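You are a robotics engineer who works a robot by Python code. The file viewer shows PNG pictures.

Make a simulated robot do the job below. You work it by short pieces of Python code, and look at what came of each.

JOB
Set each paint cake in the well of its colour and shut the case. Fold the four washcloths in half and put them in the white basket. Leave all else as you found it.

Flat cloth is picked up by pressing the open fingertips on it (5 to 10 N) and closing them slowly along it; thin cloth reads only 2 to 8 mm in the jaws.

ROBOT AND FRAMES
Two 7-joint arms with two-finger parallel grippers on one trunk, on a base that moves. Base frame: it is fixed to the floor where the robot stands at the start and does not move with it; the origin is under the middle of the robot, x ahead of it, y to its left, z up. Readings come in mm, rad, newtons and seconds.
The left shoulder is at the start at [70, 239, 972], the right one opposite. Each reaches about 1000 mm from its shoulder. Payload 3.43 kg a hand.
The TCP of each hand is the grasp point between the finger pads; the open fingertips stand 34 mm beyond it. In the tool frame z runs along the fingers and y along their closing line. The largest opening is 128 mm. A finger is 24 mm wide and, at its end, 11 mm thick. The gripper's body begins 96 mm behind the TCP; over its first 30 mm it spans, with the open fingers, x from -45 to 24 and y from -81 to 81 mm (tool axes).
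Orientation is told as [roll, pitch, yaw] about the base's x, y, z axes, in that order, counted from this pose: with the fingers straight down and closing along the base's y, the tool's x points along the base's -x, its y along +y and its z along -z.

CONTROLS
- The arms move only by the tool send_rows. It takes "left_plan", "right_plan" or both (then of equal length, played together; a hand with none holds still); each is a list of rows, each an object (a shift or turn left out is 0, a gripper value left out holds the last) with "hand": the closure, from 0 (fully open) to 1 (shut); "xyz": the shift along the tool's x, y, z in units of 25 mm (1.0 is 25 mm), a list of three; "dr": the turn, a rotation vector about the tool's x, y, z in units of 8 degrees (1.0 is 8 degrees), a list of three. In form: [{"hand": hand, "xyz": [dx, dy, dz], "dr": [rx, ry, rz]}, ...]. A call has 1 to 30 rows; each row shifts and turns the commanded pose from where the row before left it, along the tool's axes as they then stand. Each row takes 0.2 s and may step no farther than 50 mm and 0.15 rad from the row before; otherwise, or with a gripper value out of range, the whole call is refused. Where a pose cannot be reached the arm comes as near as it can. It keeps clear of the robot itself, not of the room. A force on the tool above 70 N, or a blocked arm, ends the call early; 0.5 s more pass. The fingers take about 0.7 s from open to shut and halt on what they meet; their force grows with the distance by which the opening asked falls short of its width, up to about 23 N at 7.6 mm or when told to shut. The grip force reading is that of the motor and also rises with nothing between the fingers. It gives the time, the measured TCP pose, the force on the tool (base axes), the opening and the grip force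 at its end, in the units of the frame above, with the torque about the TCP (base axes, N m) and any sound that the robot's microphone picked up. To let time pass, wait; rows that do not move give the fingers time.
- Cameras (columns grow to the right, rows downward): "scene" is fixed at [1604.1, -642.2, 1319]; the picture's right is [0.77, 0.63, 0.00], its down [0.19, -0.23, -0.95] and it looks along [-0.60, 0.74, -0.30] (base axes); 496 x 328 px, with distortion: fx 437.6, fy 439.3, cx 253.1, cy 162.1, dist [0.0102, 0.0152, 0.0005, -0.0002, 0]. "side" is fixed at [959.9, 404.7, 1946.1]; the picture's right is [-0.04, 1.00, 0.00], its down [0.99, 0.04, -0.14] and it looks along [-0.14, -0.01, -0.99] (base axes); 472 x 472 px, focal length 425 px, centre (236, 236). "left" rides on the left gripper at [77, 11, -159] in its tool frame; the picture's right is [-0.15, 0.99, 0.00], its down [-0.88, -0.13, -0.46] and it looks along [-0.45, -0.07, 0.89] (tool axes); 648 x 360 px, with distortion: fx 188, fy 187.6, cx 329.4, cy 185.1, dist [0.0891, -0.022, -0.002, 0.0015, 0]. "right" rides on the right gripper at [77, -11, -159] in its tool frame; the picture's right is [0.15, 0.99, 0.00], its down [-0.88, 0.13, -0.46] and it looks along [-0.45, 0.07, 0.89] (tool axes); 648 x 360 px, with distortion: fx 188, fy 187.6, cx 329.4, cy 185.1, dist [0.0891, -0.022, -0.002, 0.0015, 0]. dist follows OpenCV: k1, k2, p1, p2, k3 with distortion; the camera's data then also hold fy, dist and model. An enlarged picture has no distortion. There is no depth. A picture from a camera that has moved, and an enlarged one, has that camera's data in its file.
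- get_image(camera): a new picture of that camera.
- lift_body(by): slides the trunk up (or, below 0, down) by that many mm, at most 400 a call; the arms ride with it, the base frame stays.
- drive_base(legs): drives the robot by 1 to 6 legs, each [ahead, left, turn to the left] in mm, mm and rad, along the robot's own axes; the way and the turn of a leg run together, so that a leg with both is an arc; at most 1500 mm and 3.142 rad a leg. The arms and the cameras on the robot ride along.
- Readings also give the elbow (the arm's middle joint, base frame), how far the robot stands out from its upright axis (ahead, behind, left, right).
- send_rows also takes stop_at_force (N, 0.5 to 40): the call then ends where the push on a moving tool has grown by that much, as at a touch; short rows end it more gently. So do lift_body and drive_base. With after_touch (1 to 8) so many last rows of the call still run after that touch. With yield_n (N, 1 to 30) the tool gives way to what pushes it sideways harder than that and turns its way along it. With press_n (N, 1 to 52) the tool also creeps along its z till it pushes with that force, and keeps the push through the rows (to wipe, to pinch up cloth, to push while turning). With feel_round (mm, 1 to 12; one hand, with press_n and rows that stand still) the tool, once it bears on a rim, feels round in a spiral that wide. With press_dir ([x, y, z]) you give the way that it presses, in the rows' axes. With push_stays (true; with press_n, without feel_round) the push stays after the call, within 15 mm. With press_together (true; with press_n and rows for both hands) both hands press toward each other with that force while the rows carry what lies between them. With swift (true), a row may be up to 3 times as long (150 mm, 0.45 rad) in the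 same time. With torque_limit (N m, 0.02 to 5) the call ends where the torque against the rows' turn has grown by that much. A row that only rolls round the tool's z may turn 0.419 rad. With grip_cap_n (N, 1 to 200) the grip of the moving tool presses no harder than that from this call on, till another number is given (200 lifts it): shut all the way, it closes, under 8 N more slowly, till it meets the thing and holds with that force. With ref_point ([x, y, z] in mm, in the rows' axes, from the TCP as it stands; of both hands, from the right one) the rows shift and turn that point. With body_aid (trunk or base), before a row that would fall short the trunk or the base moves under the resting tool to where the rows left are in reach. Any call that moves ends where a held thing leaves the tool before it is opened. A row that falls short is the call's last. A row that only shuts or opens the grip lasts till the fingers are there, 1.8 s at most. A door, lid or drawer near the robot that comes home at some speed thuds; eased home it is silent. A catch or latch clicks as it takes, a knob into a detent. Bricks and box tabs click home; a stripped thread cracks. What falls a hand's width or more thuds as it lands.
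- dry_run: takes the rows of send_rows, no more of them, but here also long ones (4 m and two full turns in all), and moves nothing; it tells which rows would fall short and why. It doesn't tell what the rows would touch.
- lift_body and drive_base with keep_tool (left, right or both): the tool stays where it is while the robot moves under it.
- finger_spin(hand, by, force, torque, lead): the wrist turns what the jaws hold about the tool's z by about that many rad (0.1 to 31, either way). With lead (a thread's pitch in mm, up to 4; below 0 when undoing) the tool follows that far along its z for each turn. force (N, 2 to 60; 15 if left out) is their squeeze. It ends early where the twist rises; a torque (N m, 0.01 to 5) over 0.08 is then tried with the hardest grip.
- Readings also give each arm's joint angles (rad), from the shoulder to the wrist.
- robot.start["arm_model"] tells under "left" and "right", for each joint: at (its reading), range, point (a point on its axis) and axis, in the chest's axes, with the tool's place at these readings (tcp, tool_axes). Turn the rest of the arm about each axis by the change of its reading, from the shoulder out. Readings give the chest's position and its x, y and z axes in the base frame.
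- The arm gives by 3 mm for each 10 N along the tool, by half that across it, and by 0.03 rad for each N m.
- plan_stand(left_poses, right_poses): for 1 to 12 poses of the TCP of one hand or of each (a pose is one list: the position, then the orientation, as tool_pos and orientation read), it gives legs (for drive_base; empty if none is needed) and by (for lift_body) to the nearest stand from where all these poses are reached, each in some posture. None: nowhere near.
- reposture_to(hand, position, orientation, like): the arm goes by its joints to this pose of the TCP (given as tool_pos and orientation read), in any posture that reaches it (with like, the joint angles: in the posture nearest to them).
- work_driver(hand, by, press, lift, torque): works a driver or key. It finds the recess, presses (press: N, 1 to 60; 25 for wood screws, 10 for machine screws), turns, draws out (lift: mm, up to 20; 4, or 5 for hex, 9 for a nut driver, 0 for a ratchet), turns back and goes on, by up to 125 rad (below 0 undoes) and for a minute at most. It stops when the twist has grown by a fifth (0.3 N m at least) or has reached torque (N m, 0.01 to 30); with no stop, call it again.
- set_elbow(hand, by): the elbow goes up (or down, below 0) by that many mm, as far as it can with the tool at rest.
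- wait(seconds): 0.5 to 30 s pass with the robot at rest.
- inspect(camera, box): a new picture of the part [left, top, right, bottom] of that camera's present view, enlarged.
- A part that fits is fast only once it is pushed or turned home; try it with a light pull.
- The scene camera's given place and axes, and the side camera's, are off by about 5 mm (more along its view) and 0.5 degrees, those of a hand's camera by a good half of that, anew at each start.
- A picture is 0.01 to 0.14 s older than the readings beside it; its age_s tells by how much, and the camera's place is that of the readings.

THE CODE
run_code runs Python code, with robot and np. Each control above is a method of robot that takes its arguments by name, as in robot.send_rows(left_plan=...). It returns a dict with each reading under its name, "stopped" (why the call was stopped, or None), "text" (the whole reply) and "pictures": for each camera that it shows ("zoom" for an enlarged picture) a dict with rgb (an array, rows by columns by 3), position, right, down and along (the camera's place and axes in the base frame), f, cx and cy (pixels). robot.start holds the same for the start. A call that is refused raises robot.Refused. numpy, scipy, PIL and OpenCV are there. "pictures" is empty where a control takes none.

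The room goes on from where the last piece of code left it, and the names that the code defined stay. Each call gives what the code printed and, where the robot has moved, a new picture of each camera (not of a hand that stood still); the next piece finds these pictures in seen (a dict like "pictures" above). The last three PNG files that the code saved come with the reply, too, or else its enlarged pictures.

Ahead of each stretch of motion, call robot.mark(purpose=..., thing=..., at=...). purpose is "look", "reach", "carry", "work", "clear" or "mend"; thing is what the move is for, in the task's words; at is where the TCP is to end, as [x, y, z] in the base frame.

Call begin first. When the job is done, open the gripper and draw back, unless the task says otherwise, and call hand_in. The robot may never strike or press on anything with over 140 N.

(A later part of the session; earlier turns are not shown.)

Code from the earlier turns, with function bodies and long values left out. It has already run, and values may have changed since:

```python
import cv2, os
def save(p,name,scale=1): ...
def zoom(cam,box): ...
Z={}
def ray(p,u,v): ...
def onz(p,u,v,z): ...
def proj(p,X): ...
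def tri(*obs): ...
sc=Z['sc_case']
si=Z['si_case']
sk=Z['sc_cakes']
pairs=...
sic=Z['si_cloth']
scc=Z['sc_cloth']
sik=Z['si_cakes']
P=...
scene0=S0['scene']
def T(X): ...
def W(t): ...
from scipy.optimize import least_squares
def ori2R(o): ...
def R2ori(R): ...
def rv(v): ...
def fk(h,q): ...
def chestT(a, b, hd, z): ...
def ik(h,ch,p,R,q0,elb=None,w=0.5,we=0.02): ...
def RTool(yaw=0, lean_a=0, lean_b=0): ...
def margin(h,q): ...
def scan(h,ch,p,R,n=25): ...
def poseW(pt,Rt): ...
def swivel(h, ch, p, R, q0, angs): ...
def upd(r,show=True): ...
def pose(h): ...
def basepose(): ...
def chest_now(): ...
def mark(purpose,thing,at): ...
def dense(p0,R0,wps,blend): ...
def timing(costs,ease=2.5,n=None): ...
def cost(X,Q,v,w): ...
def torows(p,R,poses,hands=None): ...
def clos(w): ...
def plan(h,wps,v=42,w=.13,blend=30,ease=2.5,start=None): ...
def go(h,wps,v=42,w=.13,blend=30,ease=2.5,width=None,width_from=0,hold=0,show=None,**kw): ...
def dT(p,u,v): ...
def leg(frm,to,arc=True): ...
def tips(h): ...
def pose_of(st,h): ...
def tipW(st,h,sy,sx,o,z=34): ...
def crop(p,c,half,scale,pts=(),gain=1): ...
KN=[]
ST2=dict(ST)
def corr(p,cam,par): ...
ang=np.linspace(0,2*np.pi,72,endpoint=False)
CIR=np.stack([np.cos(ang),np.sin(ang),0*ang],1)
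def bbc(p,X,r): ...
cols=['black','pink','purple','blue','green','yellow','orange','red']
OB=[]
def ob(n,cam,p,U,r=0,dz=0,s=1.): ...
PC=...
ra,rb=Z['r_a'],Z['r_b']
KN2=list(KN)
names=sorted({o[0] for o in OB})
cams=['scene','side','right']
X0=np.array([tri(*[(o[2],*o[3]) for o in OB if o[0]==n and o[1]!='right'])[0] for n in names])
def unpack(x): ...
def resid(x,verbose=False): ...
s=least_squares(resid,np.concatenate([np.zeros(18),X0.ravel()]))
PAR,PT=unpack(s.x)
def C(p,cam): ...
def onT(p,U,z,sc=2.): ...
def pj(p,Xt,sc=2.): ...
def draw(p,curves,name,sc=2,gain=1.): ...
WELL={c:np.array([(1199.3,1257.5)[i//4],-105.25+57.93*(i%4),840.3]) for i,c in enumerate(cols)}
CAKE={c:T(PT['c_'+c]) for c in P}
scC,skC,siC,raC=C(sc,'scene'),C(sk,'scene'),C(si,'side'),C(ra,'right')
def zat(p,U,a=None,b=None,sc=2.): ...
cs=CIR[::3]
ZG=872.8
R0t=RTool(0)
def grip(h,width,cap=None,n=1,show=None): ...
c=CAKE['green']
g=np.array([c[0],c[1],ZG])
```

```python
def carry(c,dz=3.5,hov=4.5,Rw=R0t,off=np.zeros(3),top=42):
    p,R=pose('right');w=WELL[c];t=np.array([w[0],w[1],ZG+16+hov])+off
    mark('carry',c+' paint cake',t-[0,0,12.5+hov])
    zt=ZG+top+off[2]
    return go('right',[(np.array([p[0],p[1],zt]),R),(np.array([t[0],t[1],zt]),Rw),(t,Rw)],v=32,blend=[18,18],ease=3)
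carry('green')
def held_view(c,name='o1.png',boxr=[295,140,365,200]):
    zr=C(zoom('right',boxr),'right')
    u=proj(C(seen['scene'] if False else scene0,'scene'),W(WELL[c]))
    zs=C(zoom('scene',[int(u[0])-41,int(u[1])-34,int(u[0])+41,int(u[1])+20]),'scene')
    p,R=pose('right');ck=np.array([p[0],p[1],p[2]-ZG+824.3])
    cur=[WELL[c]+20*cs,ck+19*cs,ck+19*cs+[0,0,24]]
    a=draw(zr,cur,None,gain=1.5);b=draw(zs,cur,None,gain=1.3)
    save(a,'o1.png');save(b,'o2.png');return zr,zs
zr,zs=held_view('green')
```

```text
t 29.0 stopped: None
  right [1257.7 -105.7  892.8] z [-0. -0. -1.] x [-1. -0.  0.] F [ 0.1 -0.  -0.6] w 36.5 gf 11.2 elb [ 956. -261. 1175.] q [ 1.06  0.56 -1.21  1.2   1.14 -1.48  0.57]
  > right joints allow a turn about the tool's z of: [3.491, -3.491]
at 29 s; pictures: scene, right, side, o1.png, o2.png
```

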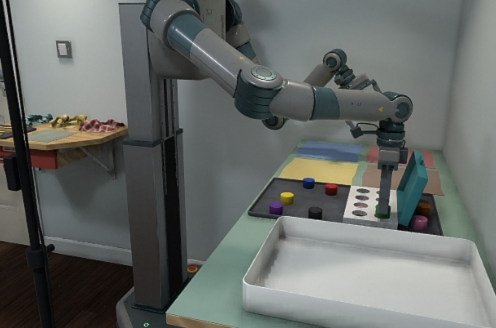

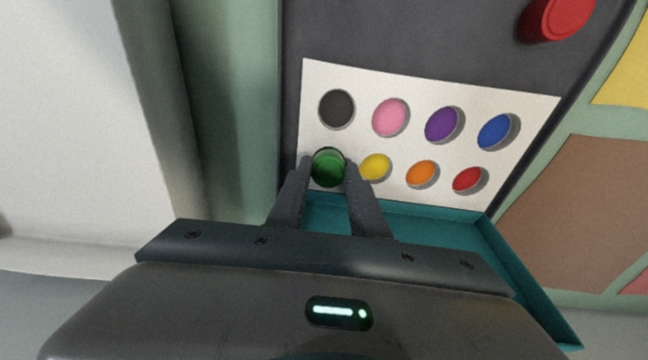

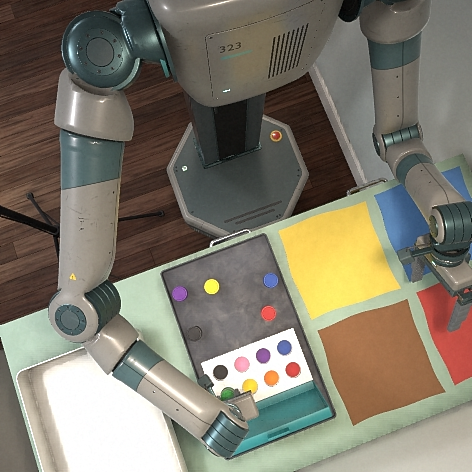

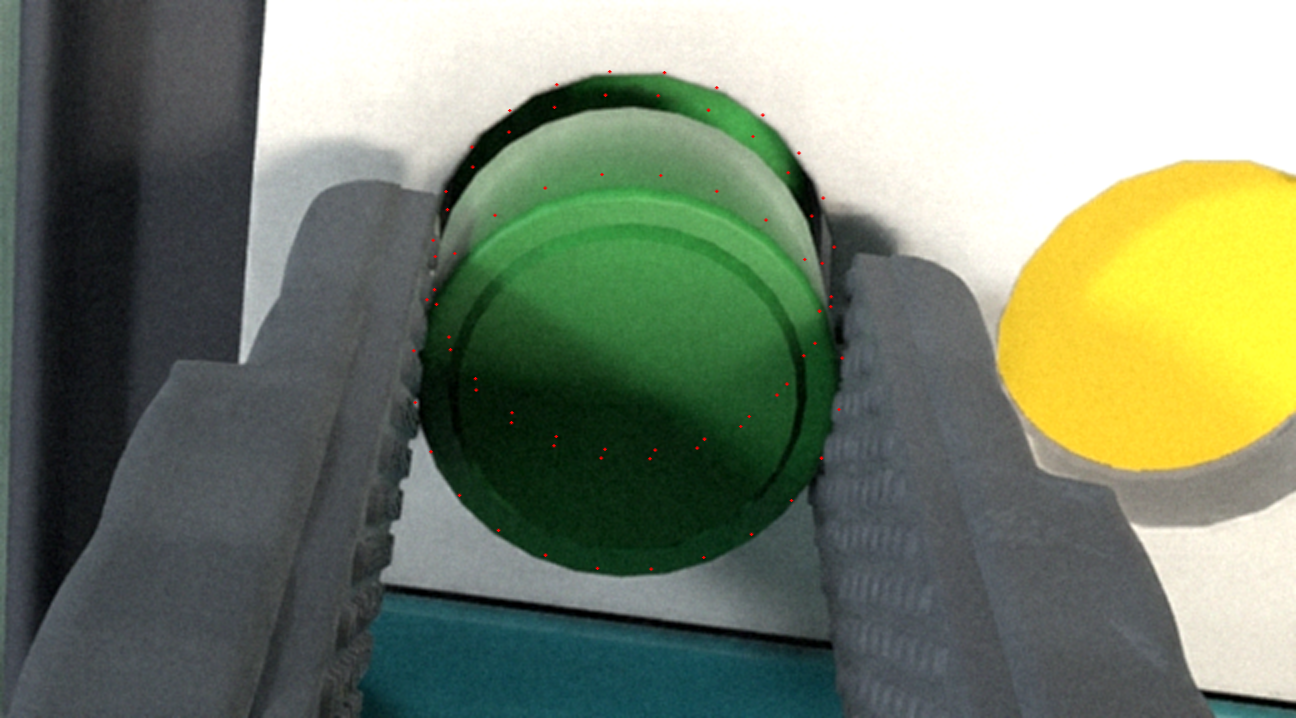

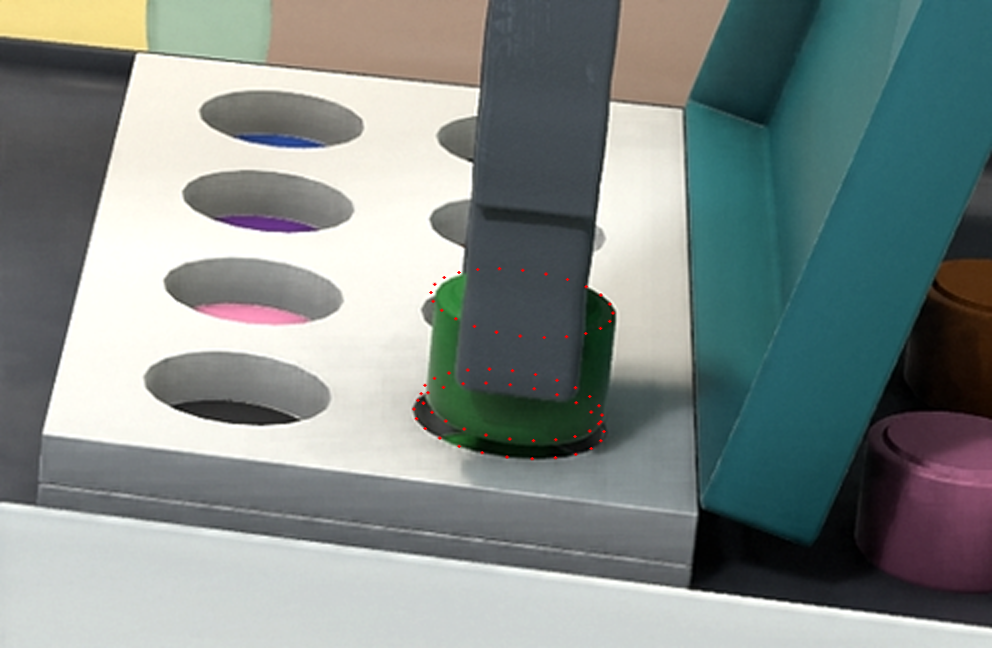

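```python
def seat(c,off=(0,0),zend=None,Rw=R0t,zoff=0):
    p,R=pose('right');w=WELL[c];x=np.array([w[0]+off[0],w[1]+off[1],0.])
    z0=p[2];zend=ZG+3.2+zoff
    zs=[z0-2,z0-5,z0-9,(z0-9+zend)/2,zend]
    rows=torows(p,R,[(x+[0,0,z],Rw) for z in zs])
    return upd(robot.send_rows(right_plan=rows,stop_at_force=4),'right')
seat('green',(-.85,-.1))
```

```text
t 30.8 stopped: stopped in row 5 (right hand): the force on the tool changed by as much as was asked; the commanded pose now lies on the row's line, as far along as the tool got
  right [1257.  -104.9  878.8] z [ 0. -0. -1.] x [-1. -0.  0.] F [ 0.3 -0.8  0.5] w 36.5 gf 11.1 elb [ 955. -257. 1169.] q [ 1.04  0.55 -1.21  1.18  1.13 -1.46  0.56]
  > right joints allow a turn about the tool's z of: [3.491, -3.491]
  > stopped in row 5 (right hand): the force on the tool changed by as much as was asked; the commanded pose now lies on the row's line, as far along as the tool got
at 31 s; pictures: scene, right, side
```

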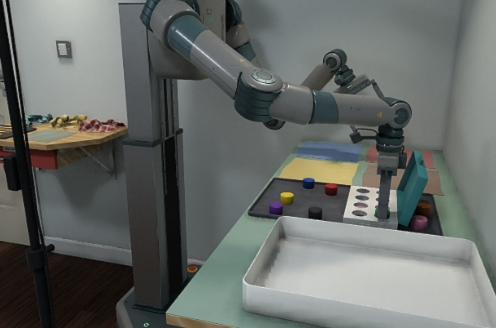

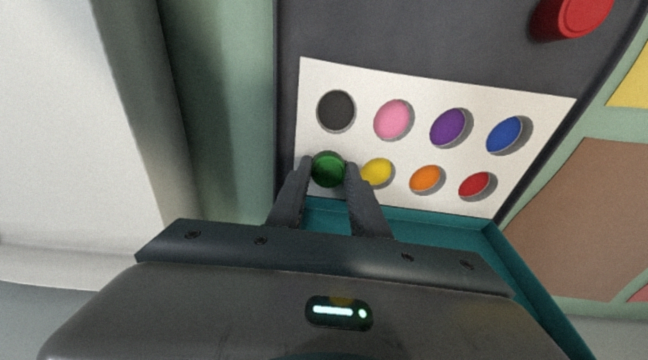

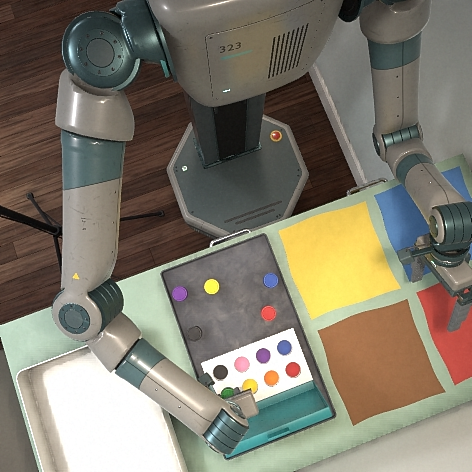

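```python
zr,zs=held_view('green')
```

```text
at 31 s; pictures: o1.png, o2.png
```

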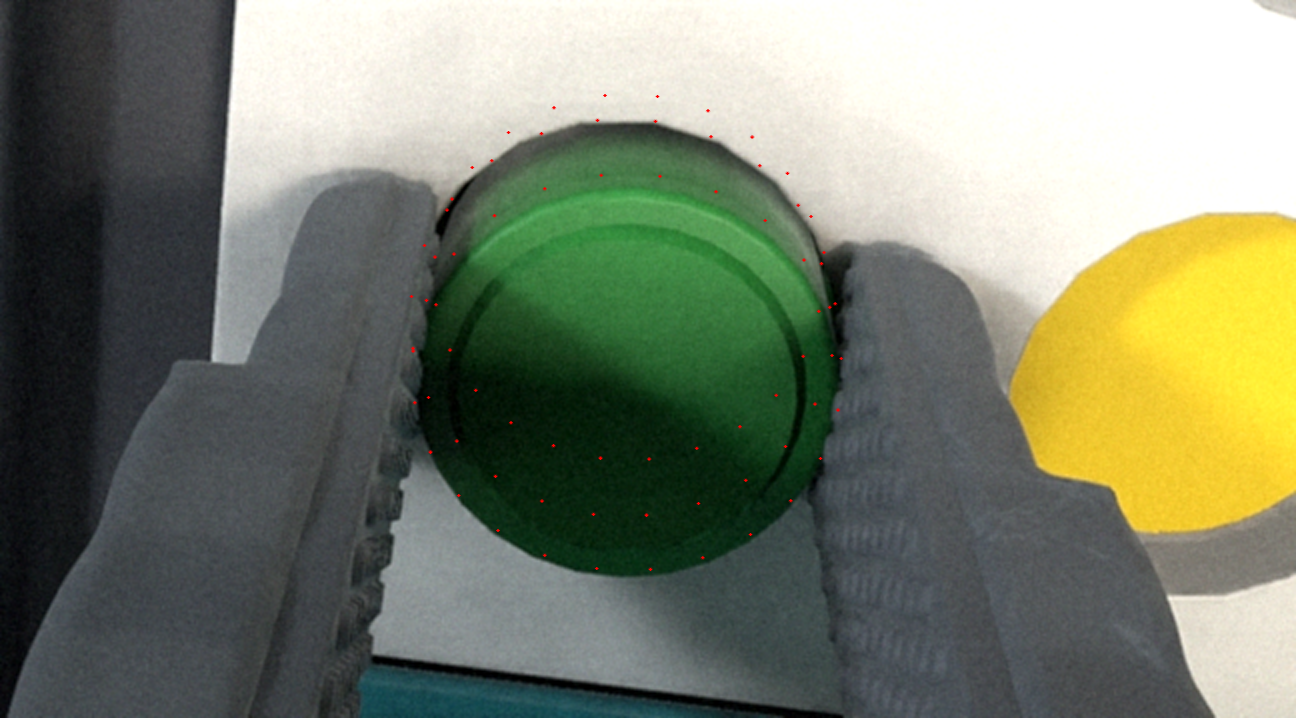

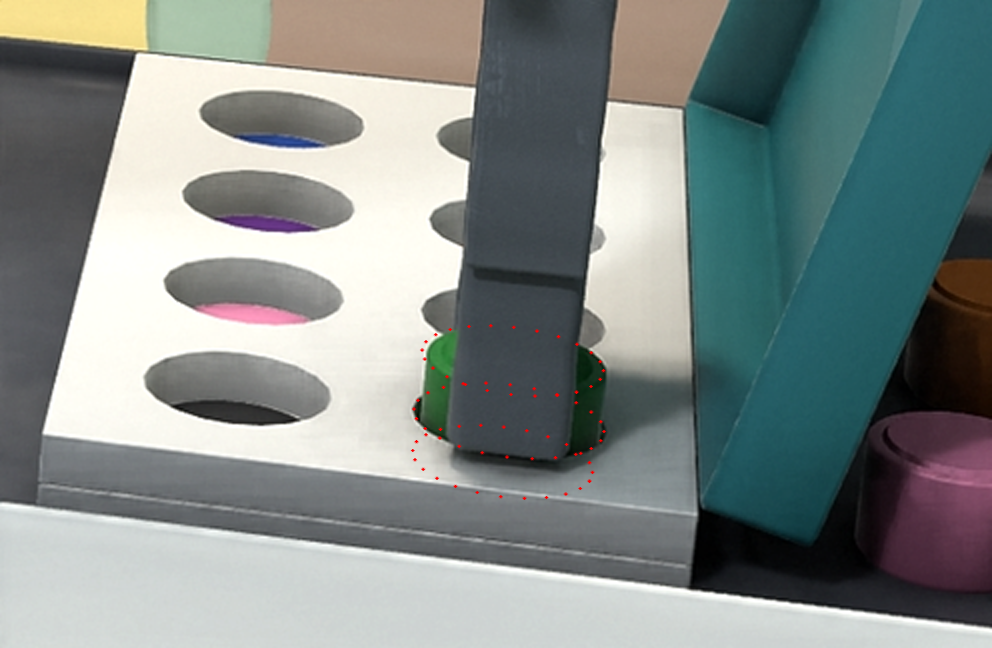

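```python
print('tip z',zat(zs,(510,459),b=-105-18.3-11))
def release(c,width=48):
    p,R=pose('right');mark('clear',c+' paint cake',p)
    return grip('right',width,show=False)
def reach(c,top=36,width=49):
    p,R=pose('right');k=CAKE[c];g=np.array([k[0]+.7,k[1],ZG]);zt=ZG+top
    mark('reach',c+' paint cake',g)
    return go('right',[(np.array([p[0],p[1],zt]),R),(np.array([g[0],g[1],zt]),R0t),(g,R0t)],v=36,blend=[16,16],ease=3,hold=1)
release('green');reach('yellow')
def cake_view(c,name='o1.png',gain=1.5):
    zr=C(zoom('right',[290,135,370,200]),'right');k=CAKE[c]
    draw(zr,[k+18.8*cs-[0,0,1],k+15.5*cs],name,gain=gain);return zr
cake_view('yellow')
zs=C(zoom('scene',[335,175,417,229]),'scene');draw(zs,[WELL['green']+[0,0,12.5]+15.5*cs],'o2.png',gain=1.3);pass
```

```text
tip z [1258.03 -134.3   843.76]
t 34.6 stopped: None
  right [991.  -50.  871.8] z [ 0.01 -0.   -1.  ] x [-1.    0.01 -0.01] F [ 0.1 -0.  -0.2] w 47.6 gf 0.1 elb [ 841. -354. 1130.] q [ 0.75  0.83 -1.27  2.12  0.94 -1.57  1.21]
  > right joints allow a turn about the tool's z of: [2.269, -4.712]
at 35 s; pictures: scene, right, side, o1.png, o2.png
```

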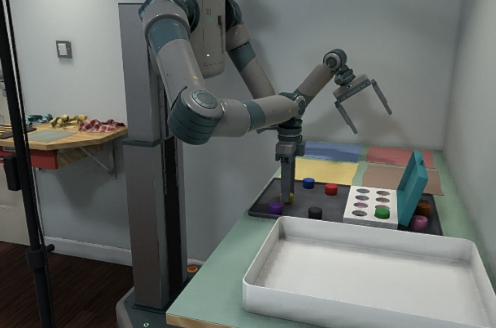

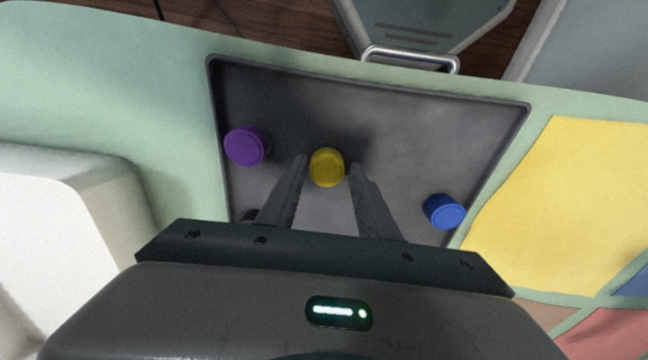

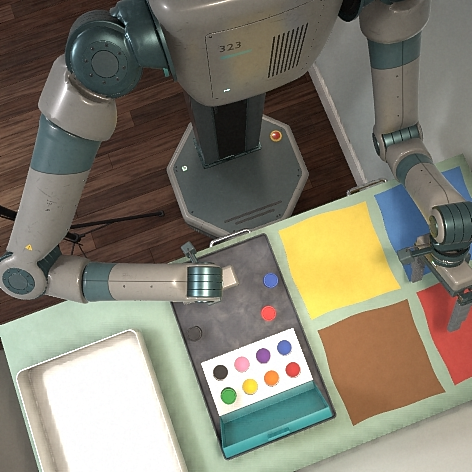

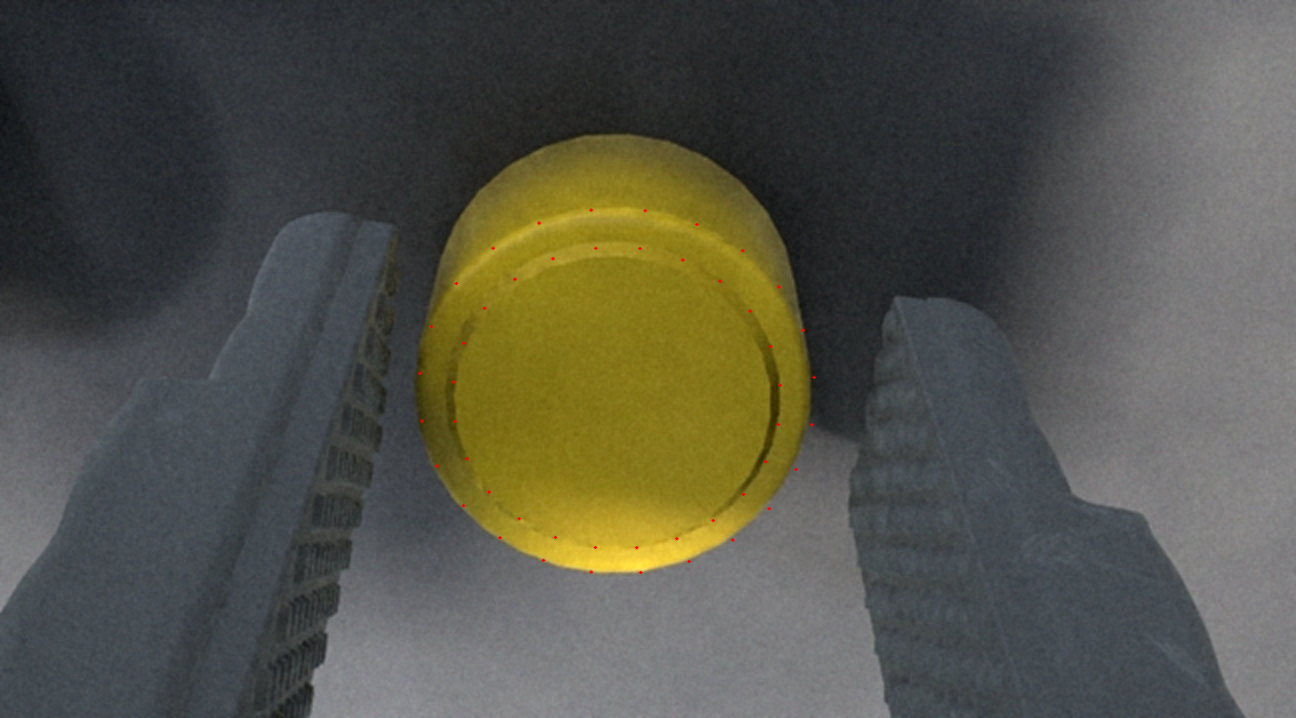

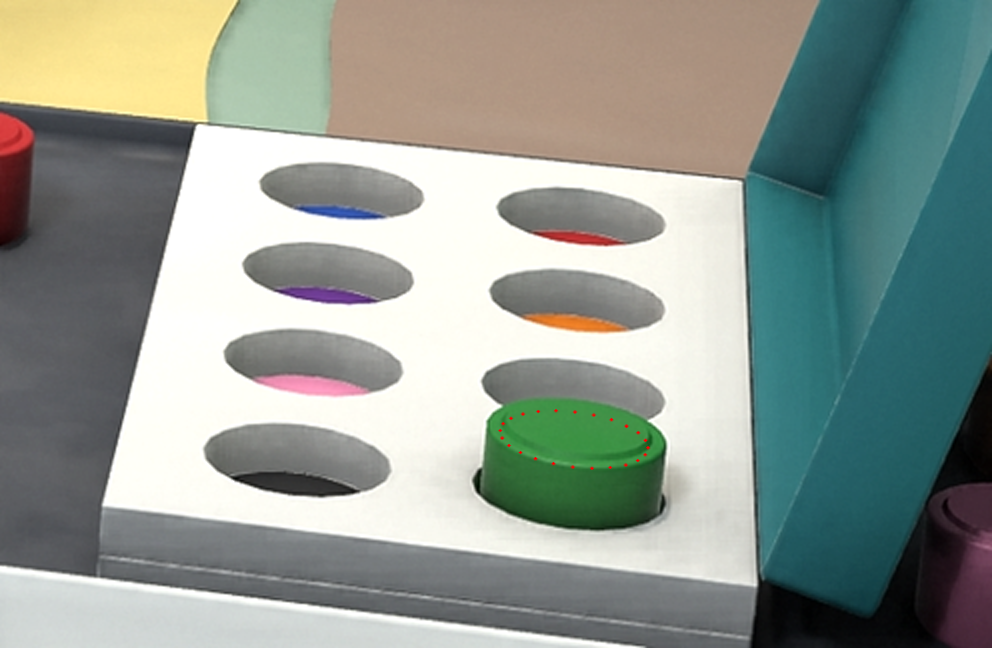

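```python
from scipy.ndimage import map_coordinates,gaussian_filter
def fitarc(p,cen,r,a0,a1,span=2.5,n=30,both=False):
    # horizontal circle in the table frame; returns the radial edge offsets along an arc
    im=gaussian_filter(np.asarray(p['rgb'],float),(1,1,0));A=np.radians(np.linspace(a0,a1,n));D=np.linspace(-span,span,61);out=[]
    for a in A:
        d=np.array([np.cos(a),np.sin(a),0]);uv=proj(p,W(cen+np.outer(r+D,d)))
        v=np.stack([map_coordinates(im[...,k],[uv[:,1],uv[:,0]],order=1) for k in range(3)],1)
        g=np.linalg.norm(np.gradient(np.sqrt(v),axis=0),axis=1);i=g.argmax();out.append((a,D[i]))
    return np.array(out)
def fitc(E,r_fixed=True):
    M=np.stack([np.cos(E[:,0]),np.sin(E[:,0])]+([] if r_fixed else [np.ones(len(E))]),1)
    s=least_squares(lambda x:M@x-E[:,1],np.zeros(M.shape[1]),loss='cauchy',f_scale=.15);return s.x,np.median(np.abs(s.fun))
def align(c,zg,far=0,show=True):
    zr=C(zoom('right',[290,135,370,200]),'right');p,R=pose('right')
    ck=p+R@zg   # nominal centre of the cake's shoulder
    e1,q1=fitc(fitarc(zr,ck,18.8,far-60,far+60))
    e2,q2=fitc(fitarc(zr,WELL[c],19.9,far+180-55,far+180+55,span=1.3))
    k=ck+[*e1,0];w=WELL[c]+[*e2,0]
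    if show: draw(zr,[k+18.8*cs,k+18.8*cs-[0,0,24],w+19.9*cs],'o1.png',gain=1.4)
    print('cake off',e1,round(q1,2),'well off',e2,round(q2,2),'need',(w-k)[:2])
    return (w-k)[:2]
def take(c):
    mark('reach',c+' paint cake',pose('right')[0]);grip('right',0,12);p,R=pose('right')
    return R.T@(np.array([p[0],p[1],848.3])-p)
zg=take('yellow');carry('yellow');d=align('yellow',zg)
```

```text
t 35.4 stopped: None
  right [991.4 -50.2 871.8] z [ 0. -0. -1.] x [-1.    0.01 -0.  ] F [0.1 0.3 0. ] w 36.5 gf 11.4 elb [ 841. -354. 1130.] q [ 0.75  0.83 -1.27  2.12  0.94 -1.56  1.21]
  > right joints allow a turn about the tool's z of: [2.269, -4.712]
t 38.4 stopped: None
  right [1258.1  -46.5  893.6] z [-0. -0. -1.] x [-1. -0.  0.] F [ 0.2  0.1 -0.6] w 36.5 gf 11.6 elb [ 971. -226. 1167.] q [ 1.06  0.47 -1.2   1.2   1.1  -1.52  0.65]
  > right joints allow a turn about the tool's z of: [3.316, -3.665]
cake off [-2.2   0.11] 0.07 well off [ 0.37 -0.14] 0.16 need [ 2.11 -1.04]
at 38 s; pictures: scene, right, side, o1.png
```

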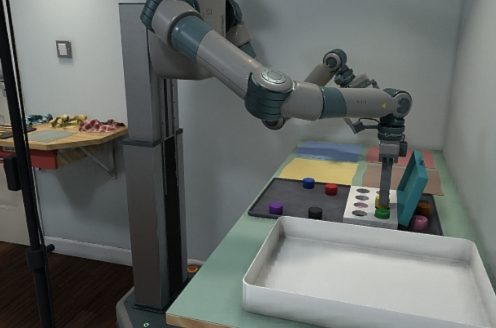

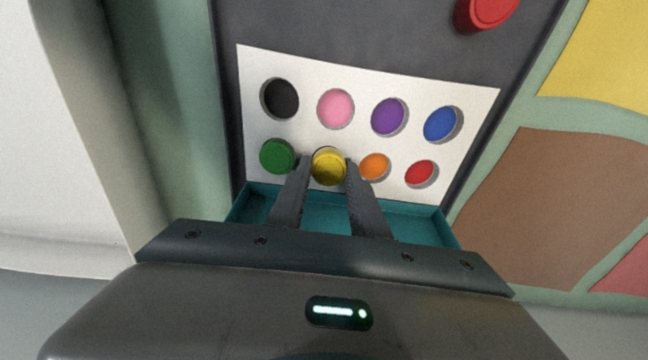

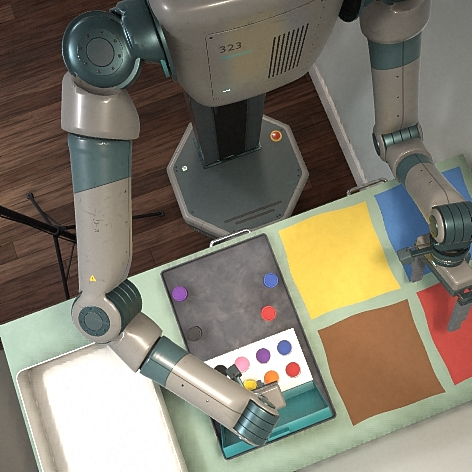

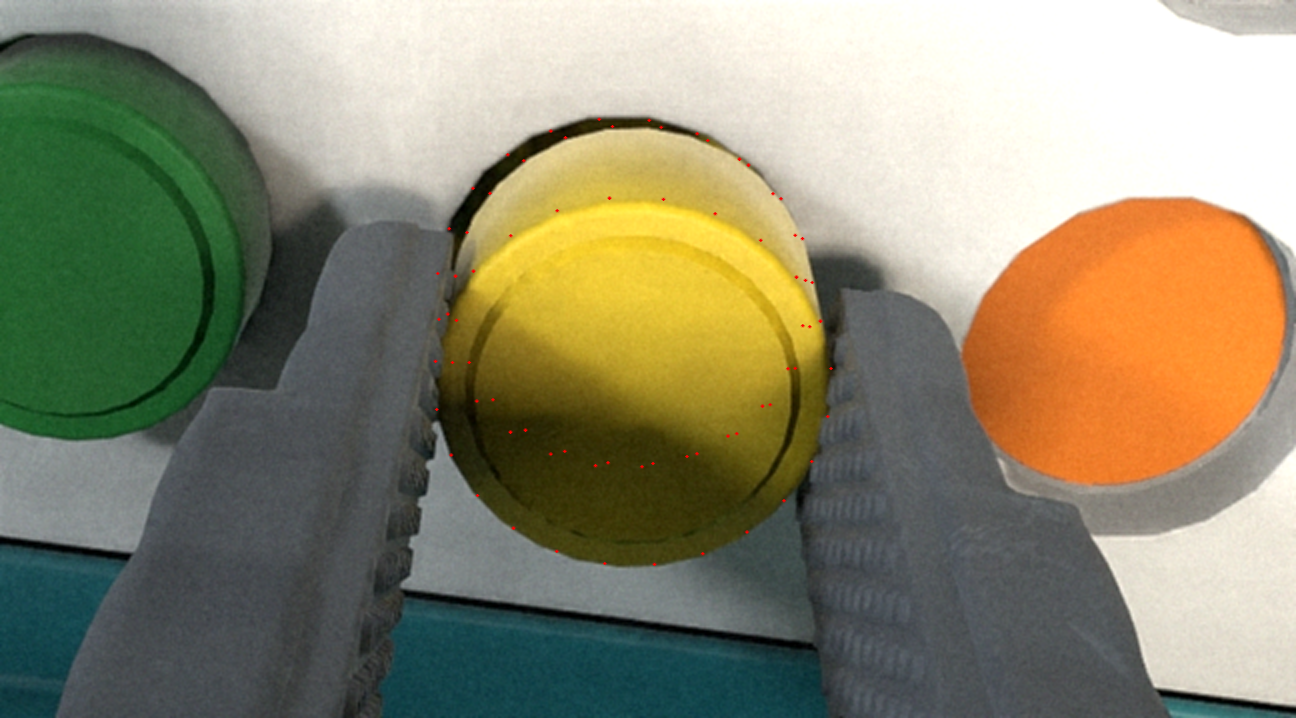

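```python
def seat(c,d,zg,f=5):
    p,R=pose('right');x=np.array([p[0]+d[0],p[1]+d[1],0.])
    zb=(p+R@zg)[2]-24;zend=p[2]-(zb-829.2);z0=p[2]   # cake bottom to the well's floor
    mark('carry',c+' paint cake',x+[0,0,zend])
    zs=[z0-1,z0-3,z0-7,(z0-7+zend)/2,zend]
    r=upd(robot.send_rows(right_plan=torows(p,R,[(x+[0,0,z],R) for z in zs]),stop_at_force=f),False)
    p,R=pose('right');zb=(p+R@zg)[2]-24
    print(c,'cake bottom at',round(zb,1),'F',T(r['right_ft_force']).round(1),r['stopped'])
    return zb<832
if seat('yellow',d-[.2,0],zg):
    release('yellow');reach('red');cake_view('red')
```

```text
yellow cake bottom at 830.1 F [-0.7  0.7  0.9] stopped in row 5 (right hand): the force on the tool changed by as much as was asked; the commanded pose now lies on the row's line, as far along as the tool got
t 43.4 stopped: None
  right [1103.8   60.   872.8] z [ 0. -0. -1.] x [-1. -0.  0.] F [ 0.1  0.5 -0.3] w 47.6 gf 0.0 elb [ 932. -232. 1111.] q [ 0.89  0.49 -1.25  1.74  0.97 -1.62  1.13]
  > right joints allow a turn about the tool's z of: [2.269, -4.363]
at 43 s; pictures: scene, right, side, o1.png
```

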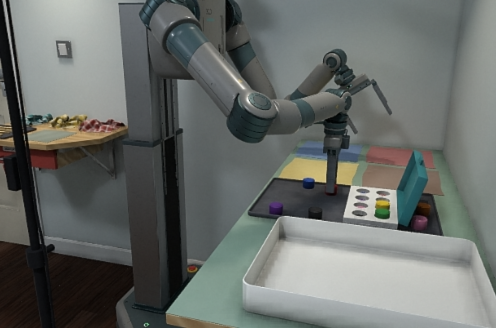

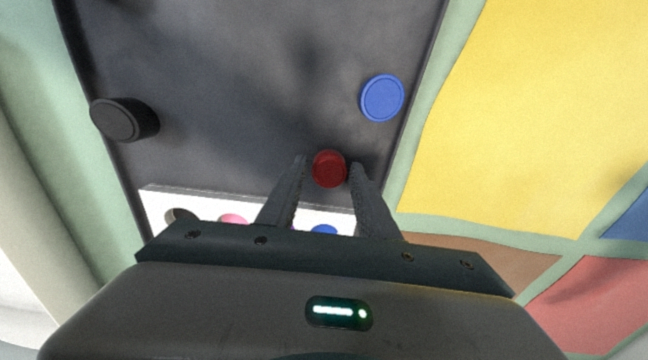

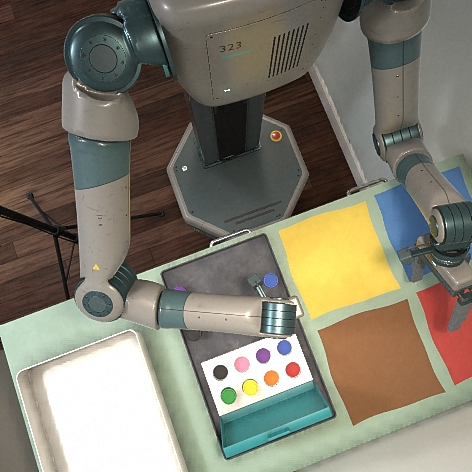

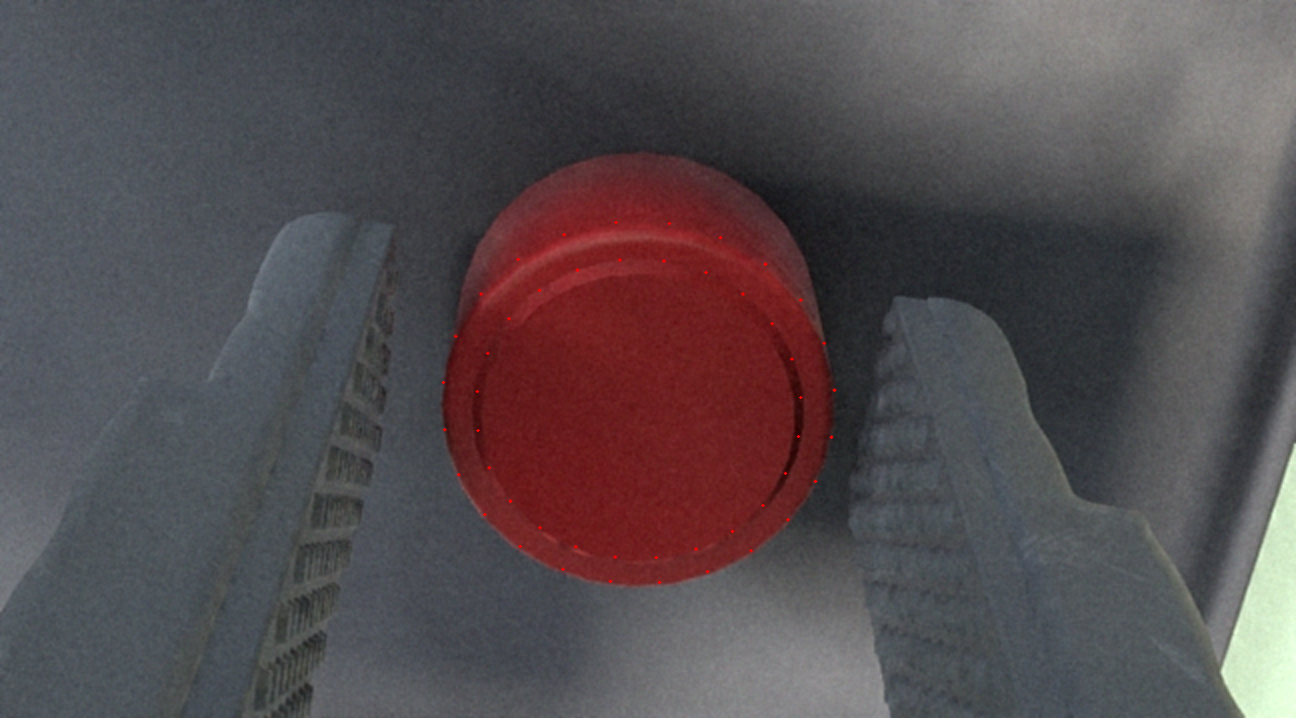

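```python
zg=take('red');carry('red');d=align('red',zg)
```

```text
t 44.5 stopped: None
  right [1104.3   60.4  872.5] z [ 0.01  0.   -1.  ] x [-1.   -0.   -0.01] F [ 0.   0.3 -0.1] w 36.5 gf 11.2 elb [ 931. -233. 1111.] q [ 0.88  0.49 -1.25  1.74  0.97 -1.62  1.13]
  > right joints allow a turn about the tool's z of: [2.269, -4.363]
t 47.0 stopped: None
  right [1257.4   68.7  893.3] z [ 0.  0. -1.] x [-1. -0. -0.] F [ 0.   0.  -0.4] w 36.5 gf 11.3 elb [ 994. -148. 1158.] q [ 1.06  0.28 -1.21  1.15  1.04 -1.54  0.78]
  > right joints allow a turn about the tool's z of: [2.967, -3.84]
cake off [0.88 0.14] 0.05 well off [0.38 0.05] 0.07 need [-0.37 -0.22]
at 47 s; pictures: scene, right, side, o1.png
```

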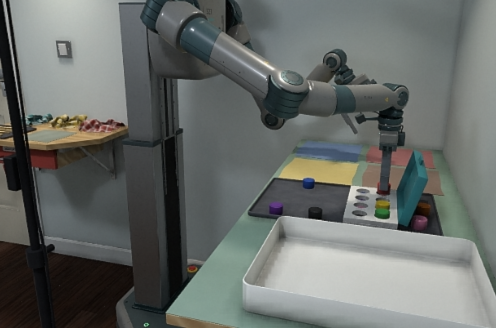

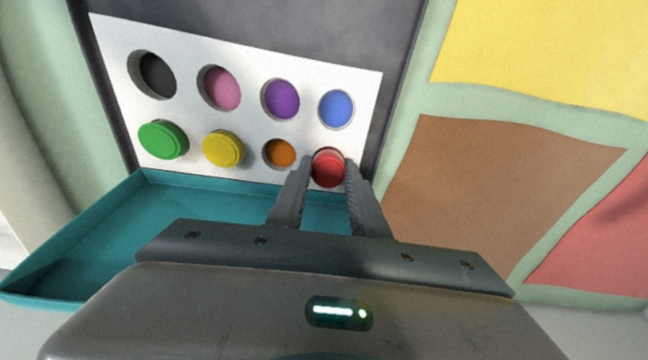

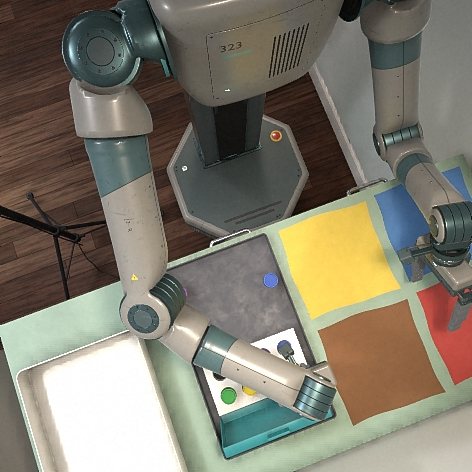

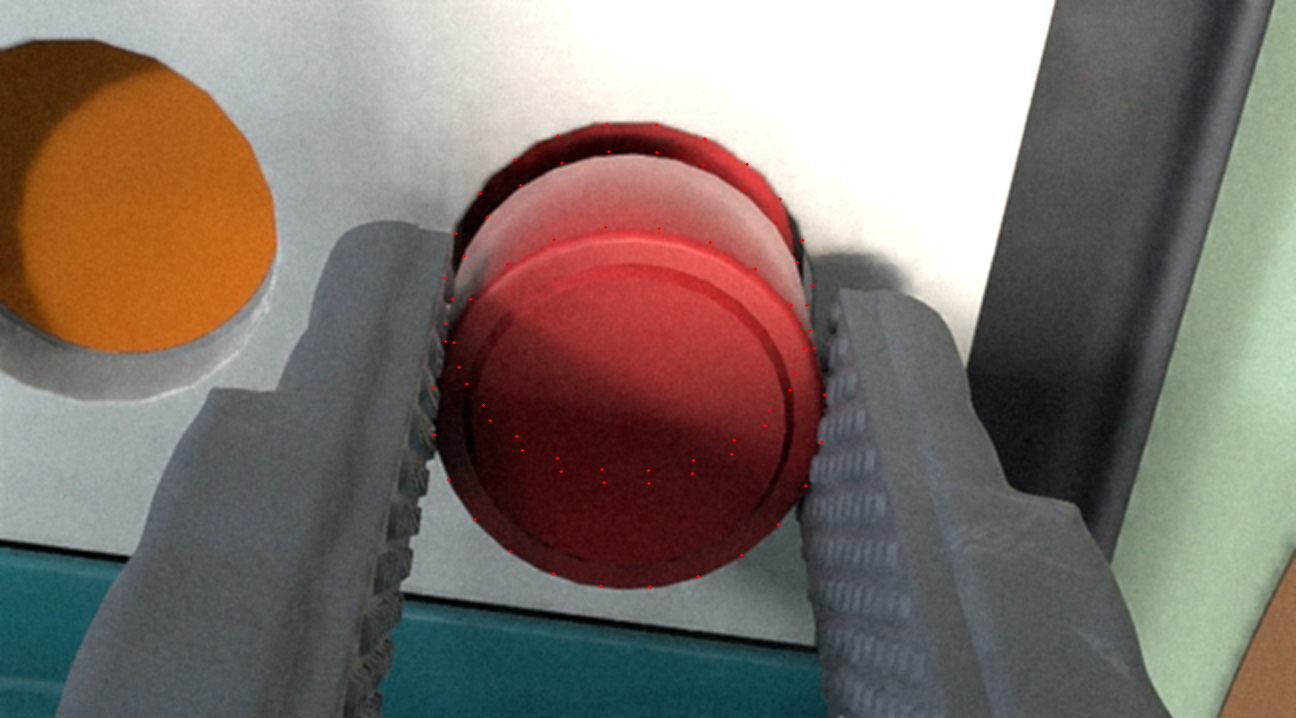

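```python
def cycle(prev,d,zg,nxt):
    if not seat(prev,d-[.2,0],zg): return None,zg
    release(prev);reach(nxt)
    p,R=pose('right')
    if np.linalg.norm(p[:2]-CAKE[nxt][:2])>3.5: print('off',p);return None,zg
    zg=take(nxt);carry(nxt);return align(nxt,zg),zg
d,zg=cycle('red',d,zg,'blue')
```

```text
red cake bottom at 830.3 F [-0.3 -0.3  1.6] None
t 52.6 stopped: None
  right [1028.5   95.8  873.8] z [-0. -0. -1.] x [-1.    0.01  0.  ] F [-0.1  0.3  0. ] w 47.6 gf 0.1 elb [ 917. -223. 1087.] q [ 0.82  0.46 -1.29  1.94  0.91 -1.7   1.33]
  > right joints allow a turn about the tool's z of: [1.92, -4.712]
t 53.6 stopped: None
  right [1029.2   95.9  873.9] z [-0. -0. -1.] x [-1.    0.01  0.  ] F [-0.5  0.2 -0.1] w 36.5 gf 10.7 elb [ 917. -223. 1087.] q [ 0.82  0.46 -1.29  1.93  0.92 -1.7   1.33]
  > right joints allow a turn about the tool's z of: [1.92, -4.712]
t 56.0 stopped: None
  right [1199.2   69.3  893.1] z [-0. -0. -1.] x [-1. -0.  0.] F [-0.   0.7 -0.3] w 36.5 gf 11.3 elb [ 972. -185. 1139.] q [ 1.    0.37 -1.22  1.41  1.03 -1.6   0.93]
  > right joints allow a turn about the tool's z of: [2.793, -4.014]
cake off [-0.58  0.06] 0.06 well off [ 0.91 -0.14] 0.09 need [ 1.58 -1.03]
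at 56 s; pictures: scene, right, side, o1.png
```

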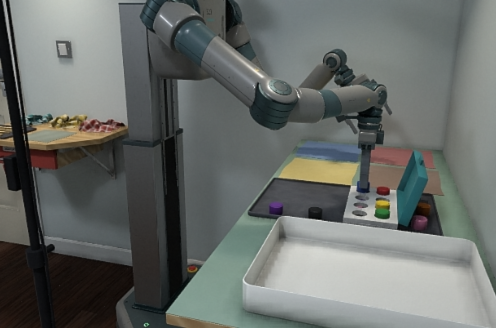

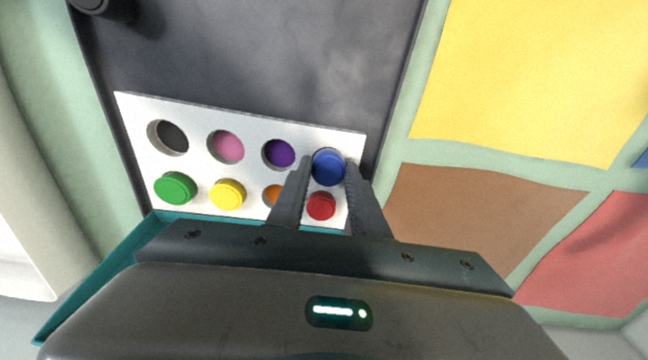

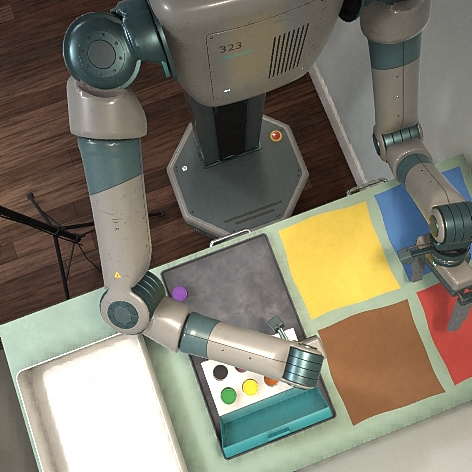

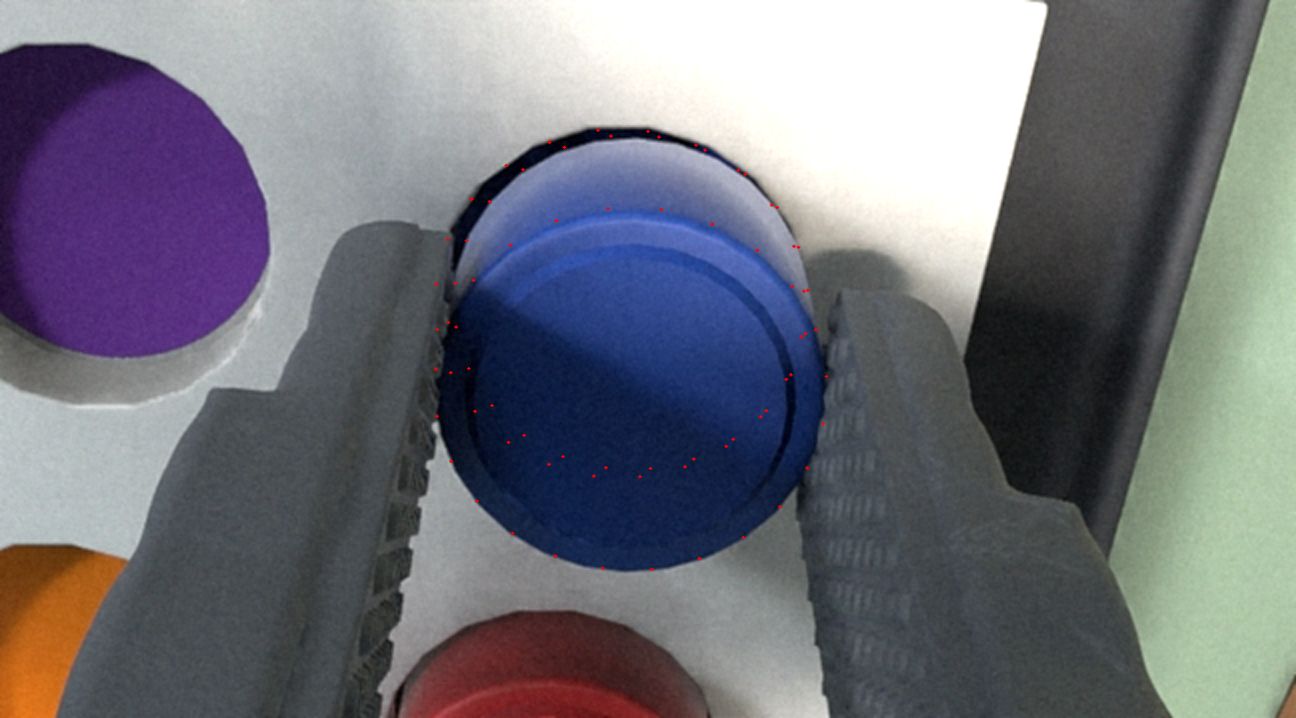

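```python
d,zg=cycle('blue',d-[.2,0],zg,'purple')
```

```text
blue cake bottom at 830.2 F [0.1 0.1 1.2] None
t 61.8 stopped: None
  right [ 977.5 -134.1  871. ] z [ 0.  0. -1.] x [-1. -0. -0.] F [-0.3  0.2 -0.1] w 47.6 gf 0.2 elb [ 784. -408. 1164.] q [ 0.68  1.02 -1.19  2.13  0.98 -1.46  1.05]
  > right joints allow a turn about the tool's z of: [2.443, -4.189]
t 62.6 stopped: None
  right [ 977.8 -134.   870.9] z [-0.  0. -1.] x [-1. -0.  0.] F [-0.6  0.3  0.4] w 36.8 gf 10.9 elb [ 784. -408. 1164.] q [ 0.68  1.02 -1.19  2.13  0.98 -1.45  1.04]
  > right joints allow a turn about the tool's z of: [2.443, -4.189]
t 65.7 stopped: None
  right [1199.4   11.   895.1] z [ 0. -0. -1.] x [-1.    0.01 -0.  ] F [-0.1  0.  -0.5] w 36.8 gf 10.5 elb [ 958. -229. 1146.] q [ 0.99  0.48 -1.2   1.46  1.05 -1.58  0.88]
  > right joints allow a turn about the tool's z of: [2.618, -4.014]
cake off [-0.36  0.12] 0.05 well off [0.71 0.08] 0.06 need [ 0.92 -0.34]
at 66 s; pictures: scene, right, side, o1.png
```

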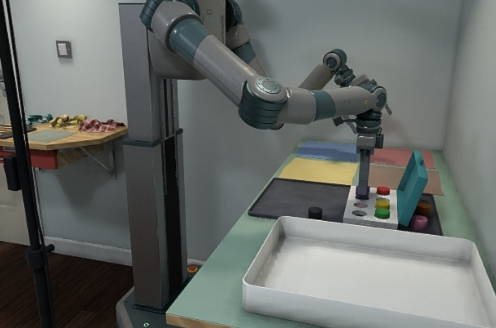

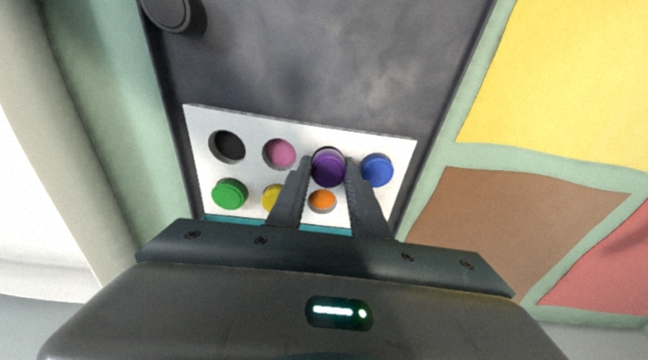

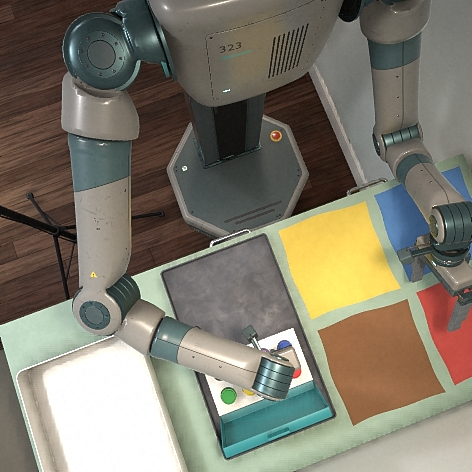

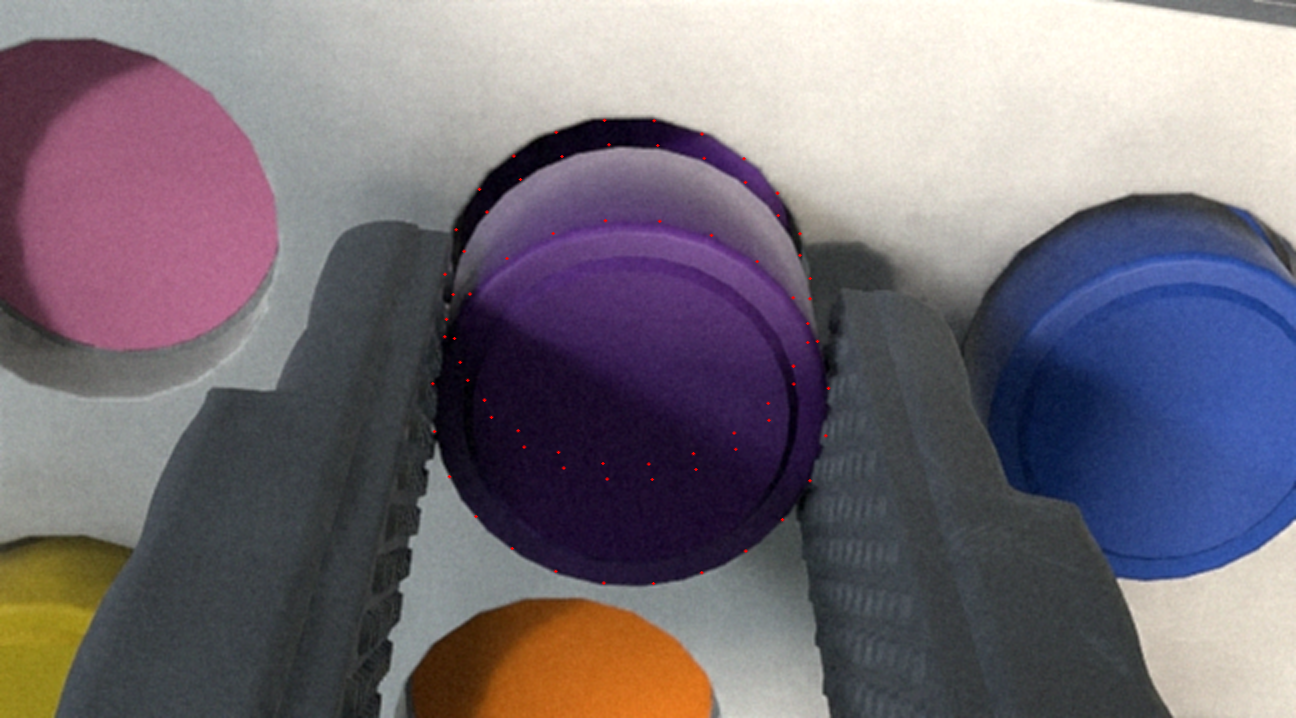

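```python
d,zg=cycle('purple',d-[.1,0],zg,'black')
```

```text
purple cake bottom at 830.2 F [-0.  -0.9  1.7] None
t 71.7 stopped: None
  right [1087.  -134.7  872.3] z [ 0.  0. -1.] x [-1. -0. -0.] F [-0.3  0.  -0.4] w 47.6 gf 0.1 elb [ 843. -369. 1156.] q [ 0.81  0.87 -1.16  1.82  1.06 -1.48  0.86]
  > right joints allow a turn about the tool's z of: [2.618, -4.014]
t 73.6 stopped: None
  right [1086.6 -134.5  872.7] z [-0.  0. -1.] x [-1. -0.  0.] F [ 0.5 -0.   0.5] w 36.8 gf 10.5 elb [ 843. -369. 1156.] q [ 0.81  0.88 -1.16  1.82  1.07 -1.48  0.86]
  > right joints allow a turn about the tool's z of: [2.618, -4.014]
t 76.1 stopped: None
  right [1199.4 -105.5  892.9] z [-0.  0. -1.] x [-1. -0.  0.] F [-0.1  0.  -0.6] w 36.8 gf 11.0 elb [ 920. -300. 1161.] q [ 0.97  0.67 -1.16  1.46  1.11 -1.52  0.7 ]
  > right joints allow a turn about the tool's z of: [2.793, -3.665]
cake off [-1.81  0.12] 0.05 well off [ 0.97 -0.05] 0.14 need [2.64 0.04]
at 76 s; pictures: scene, right, side, o1.png
```

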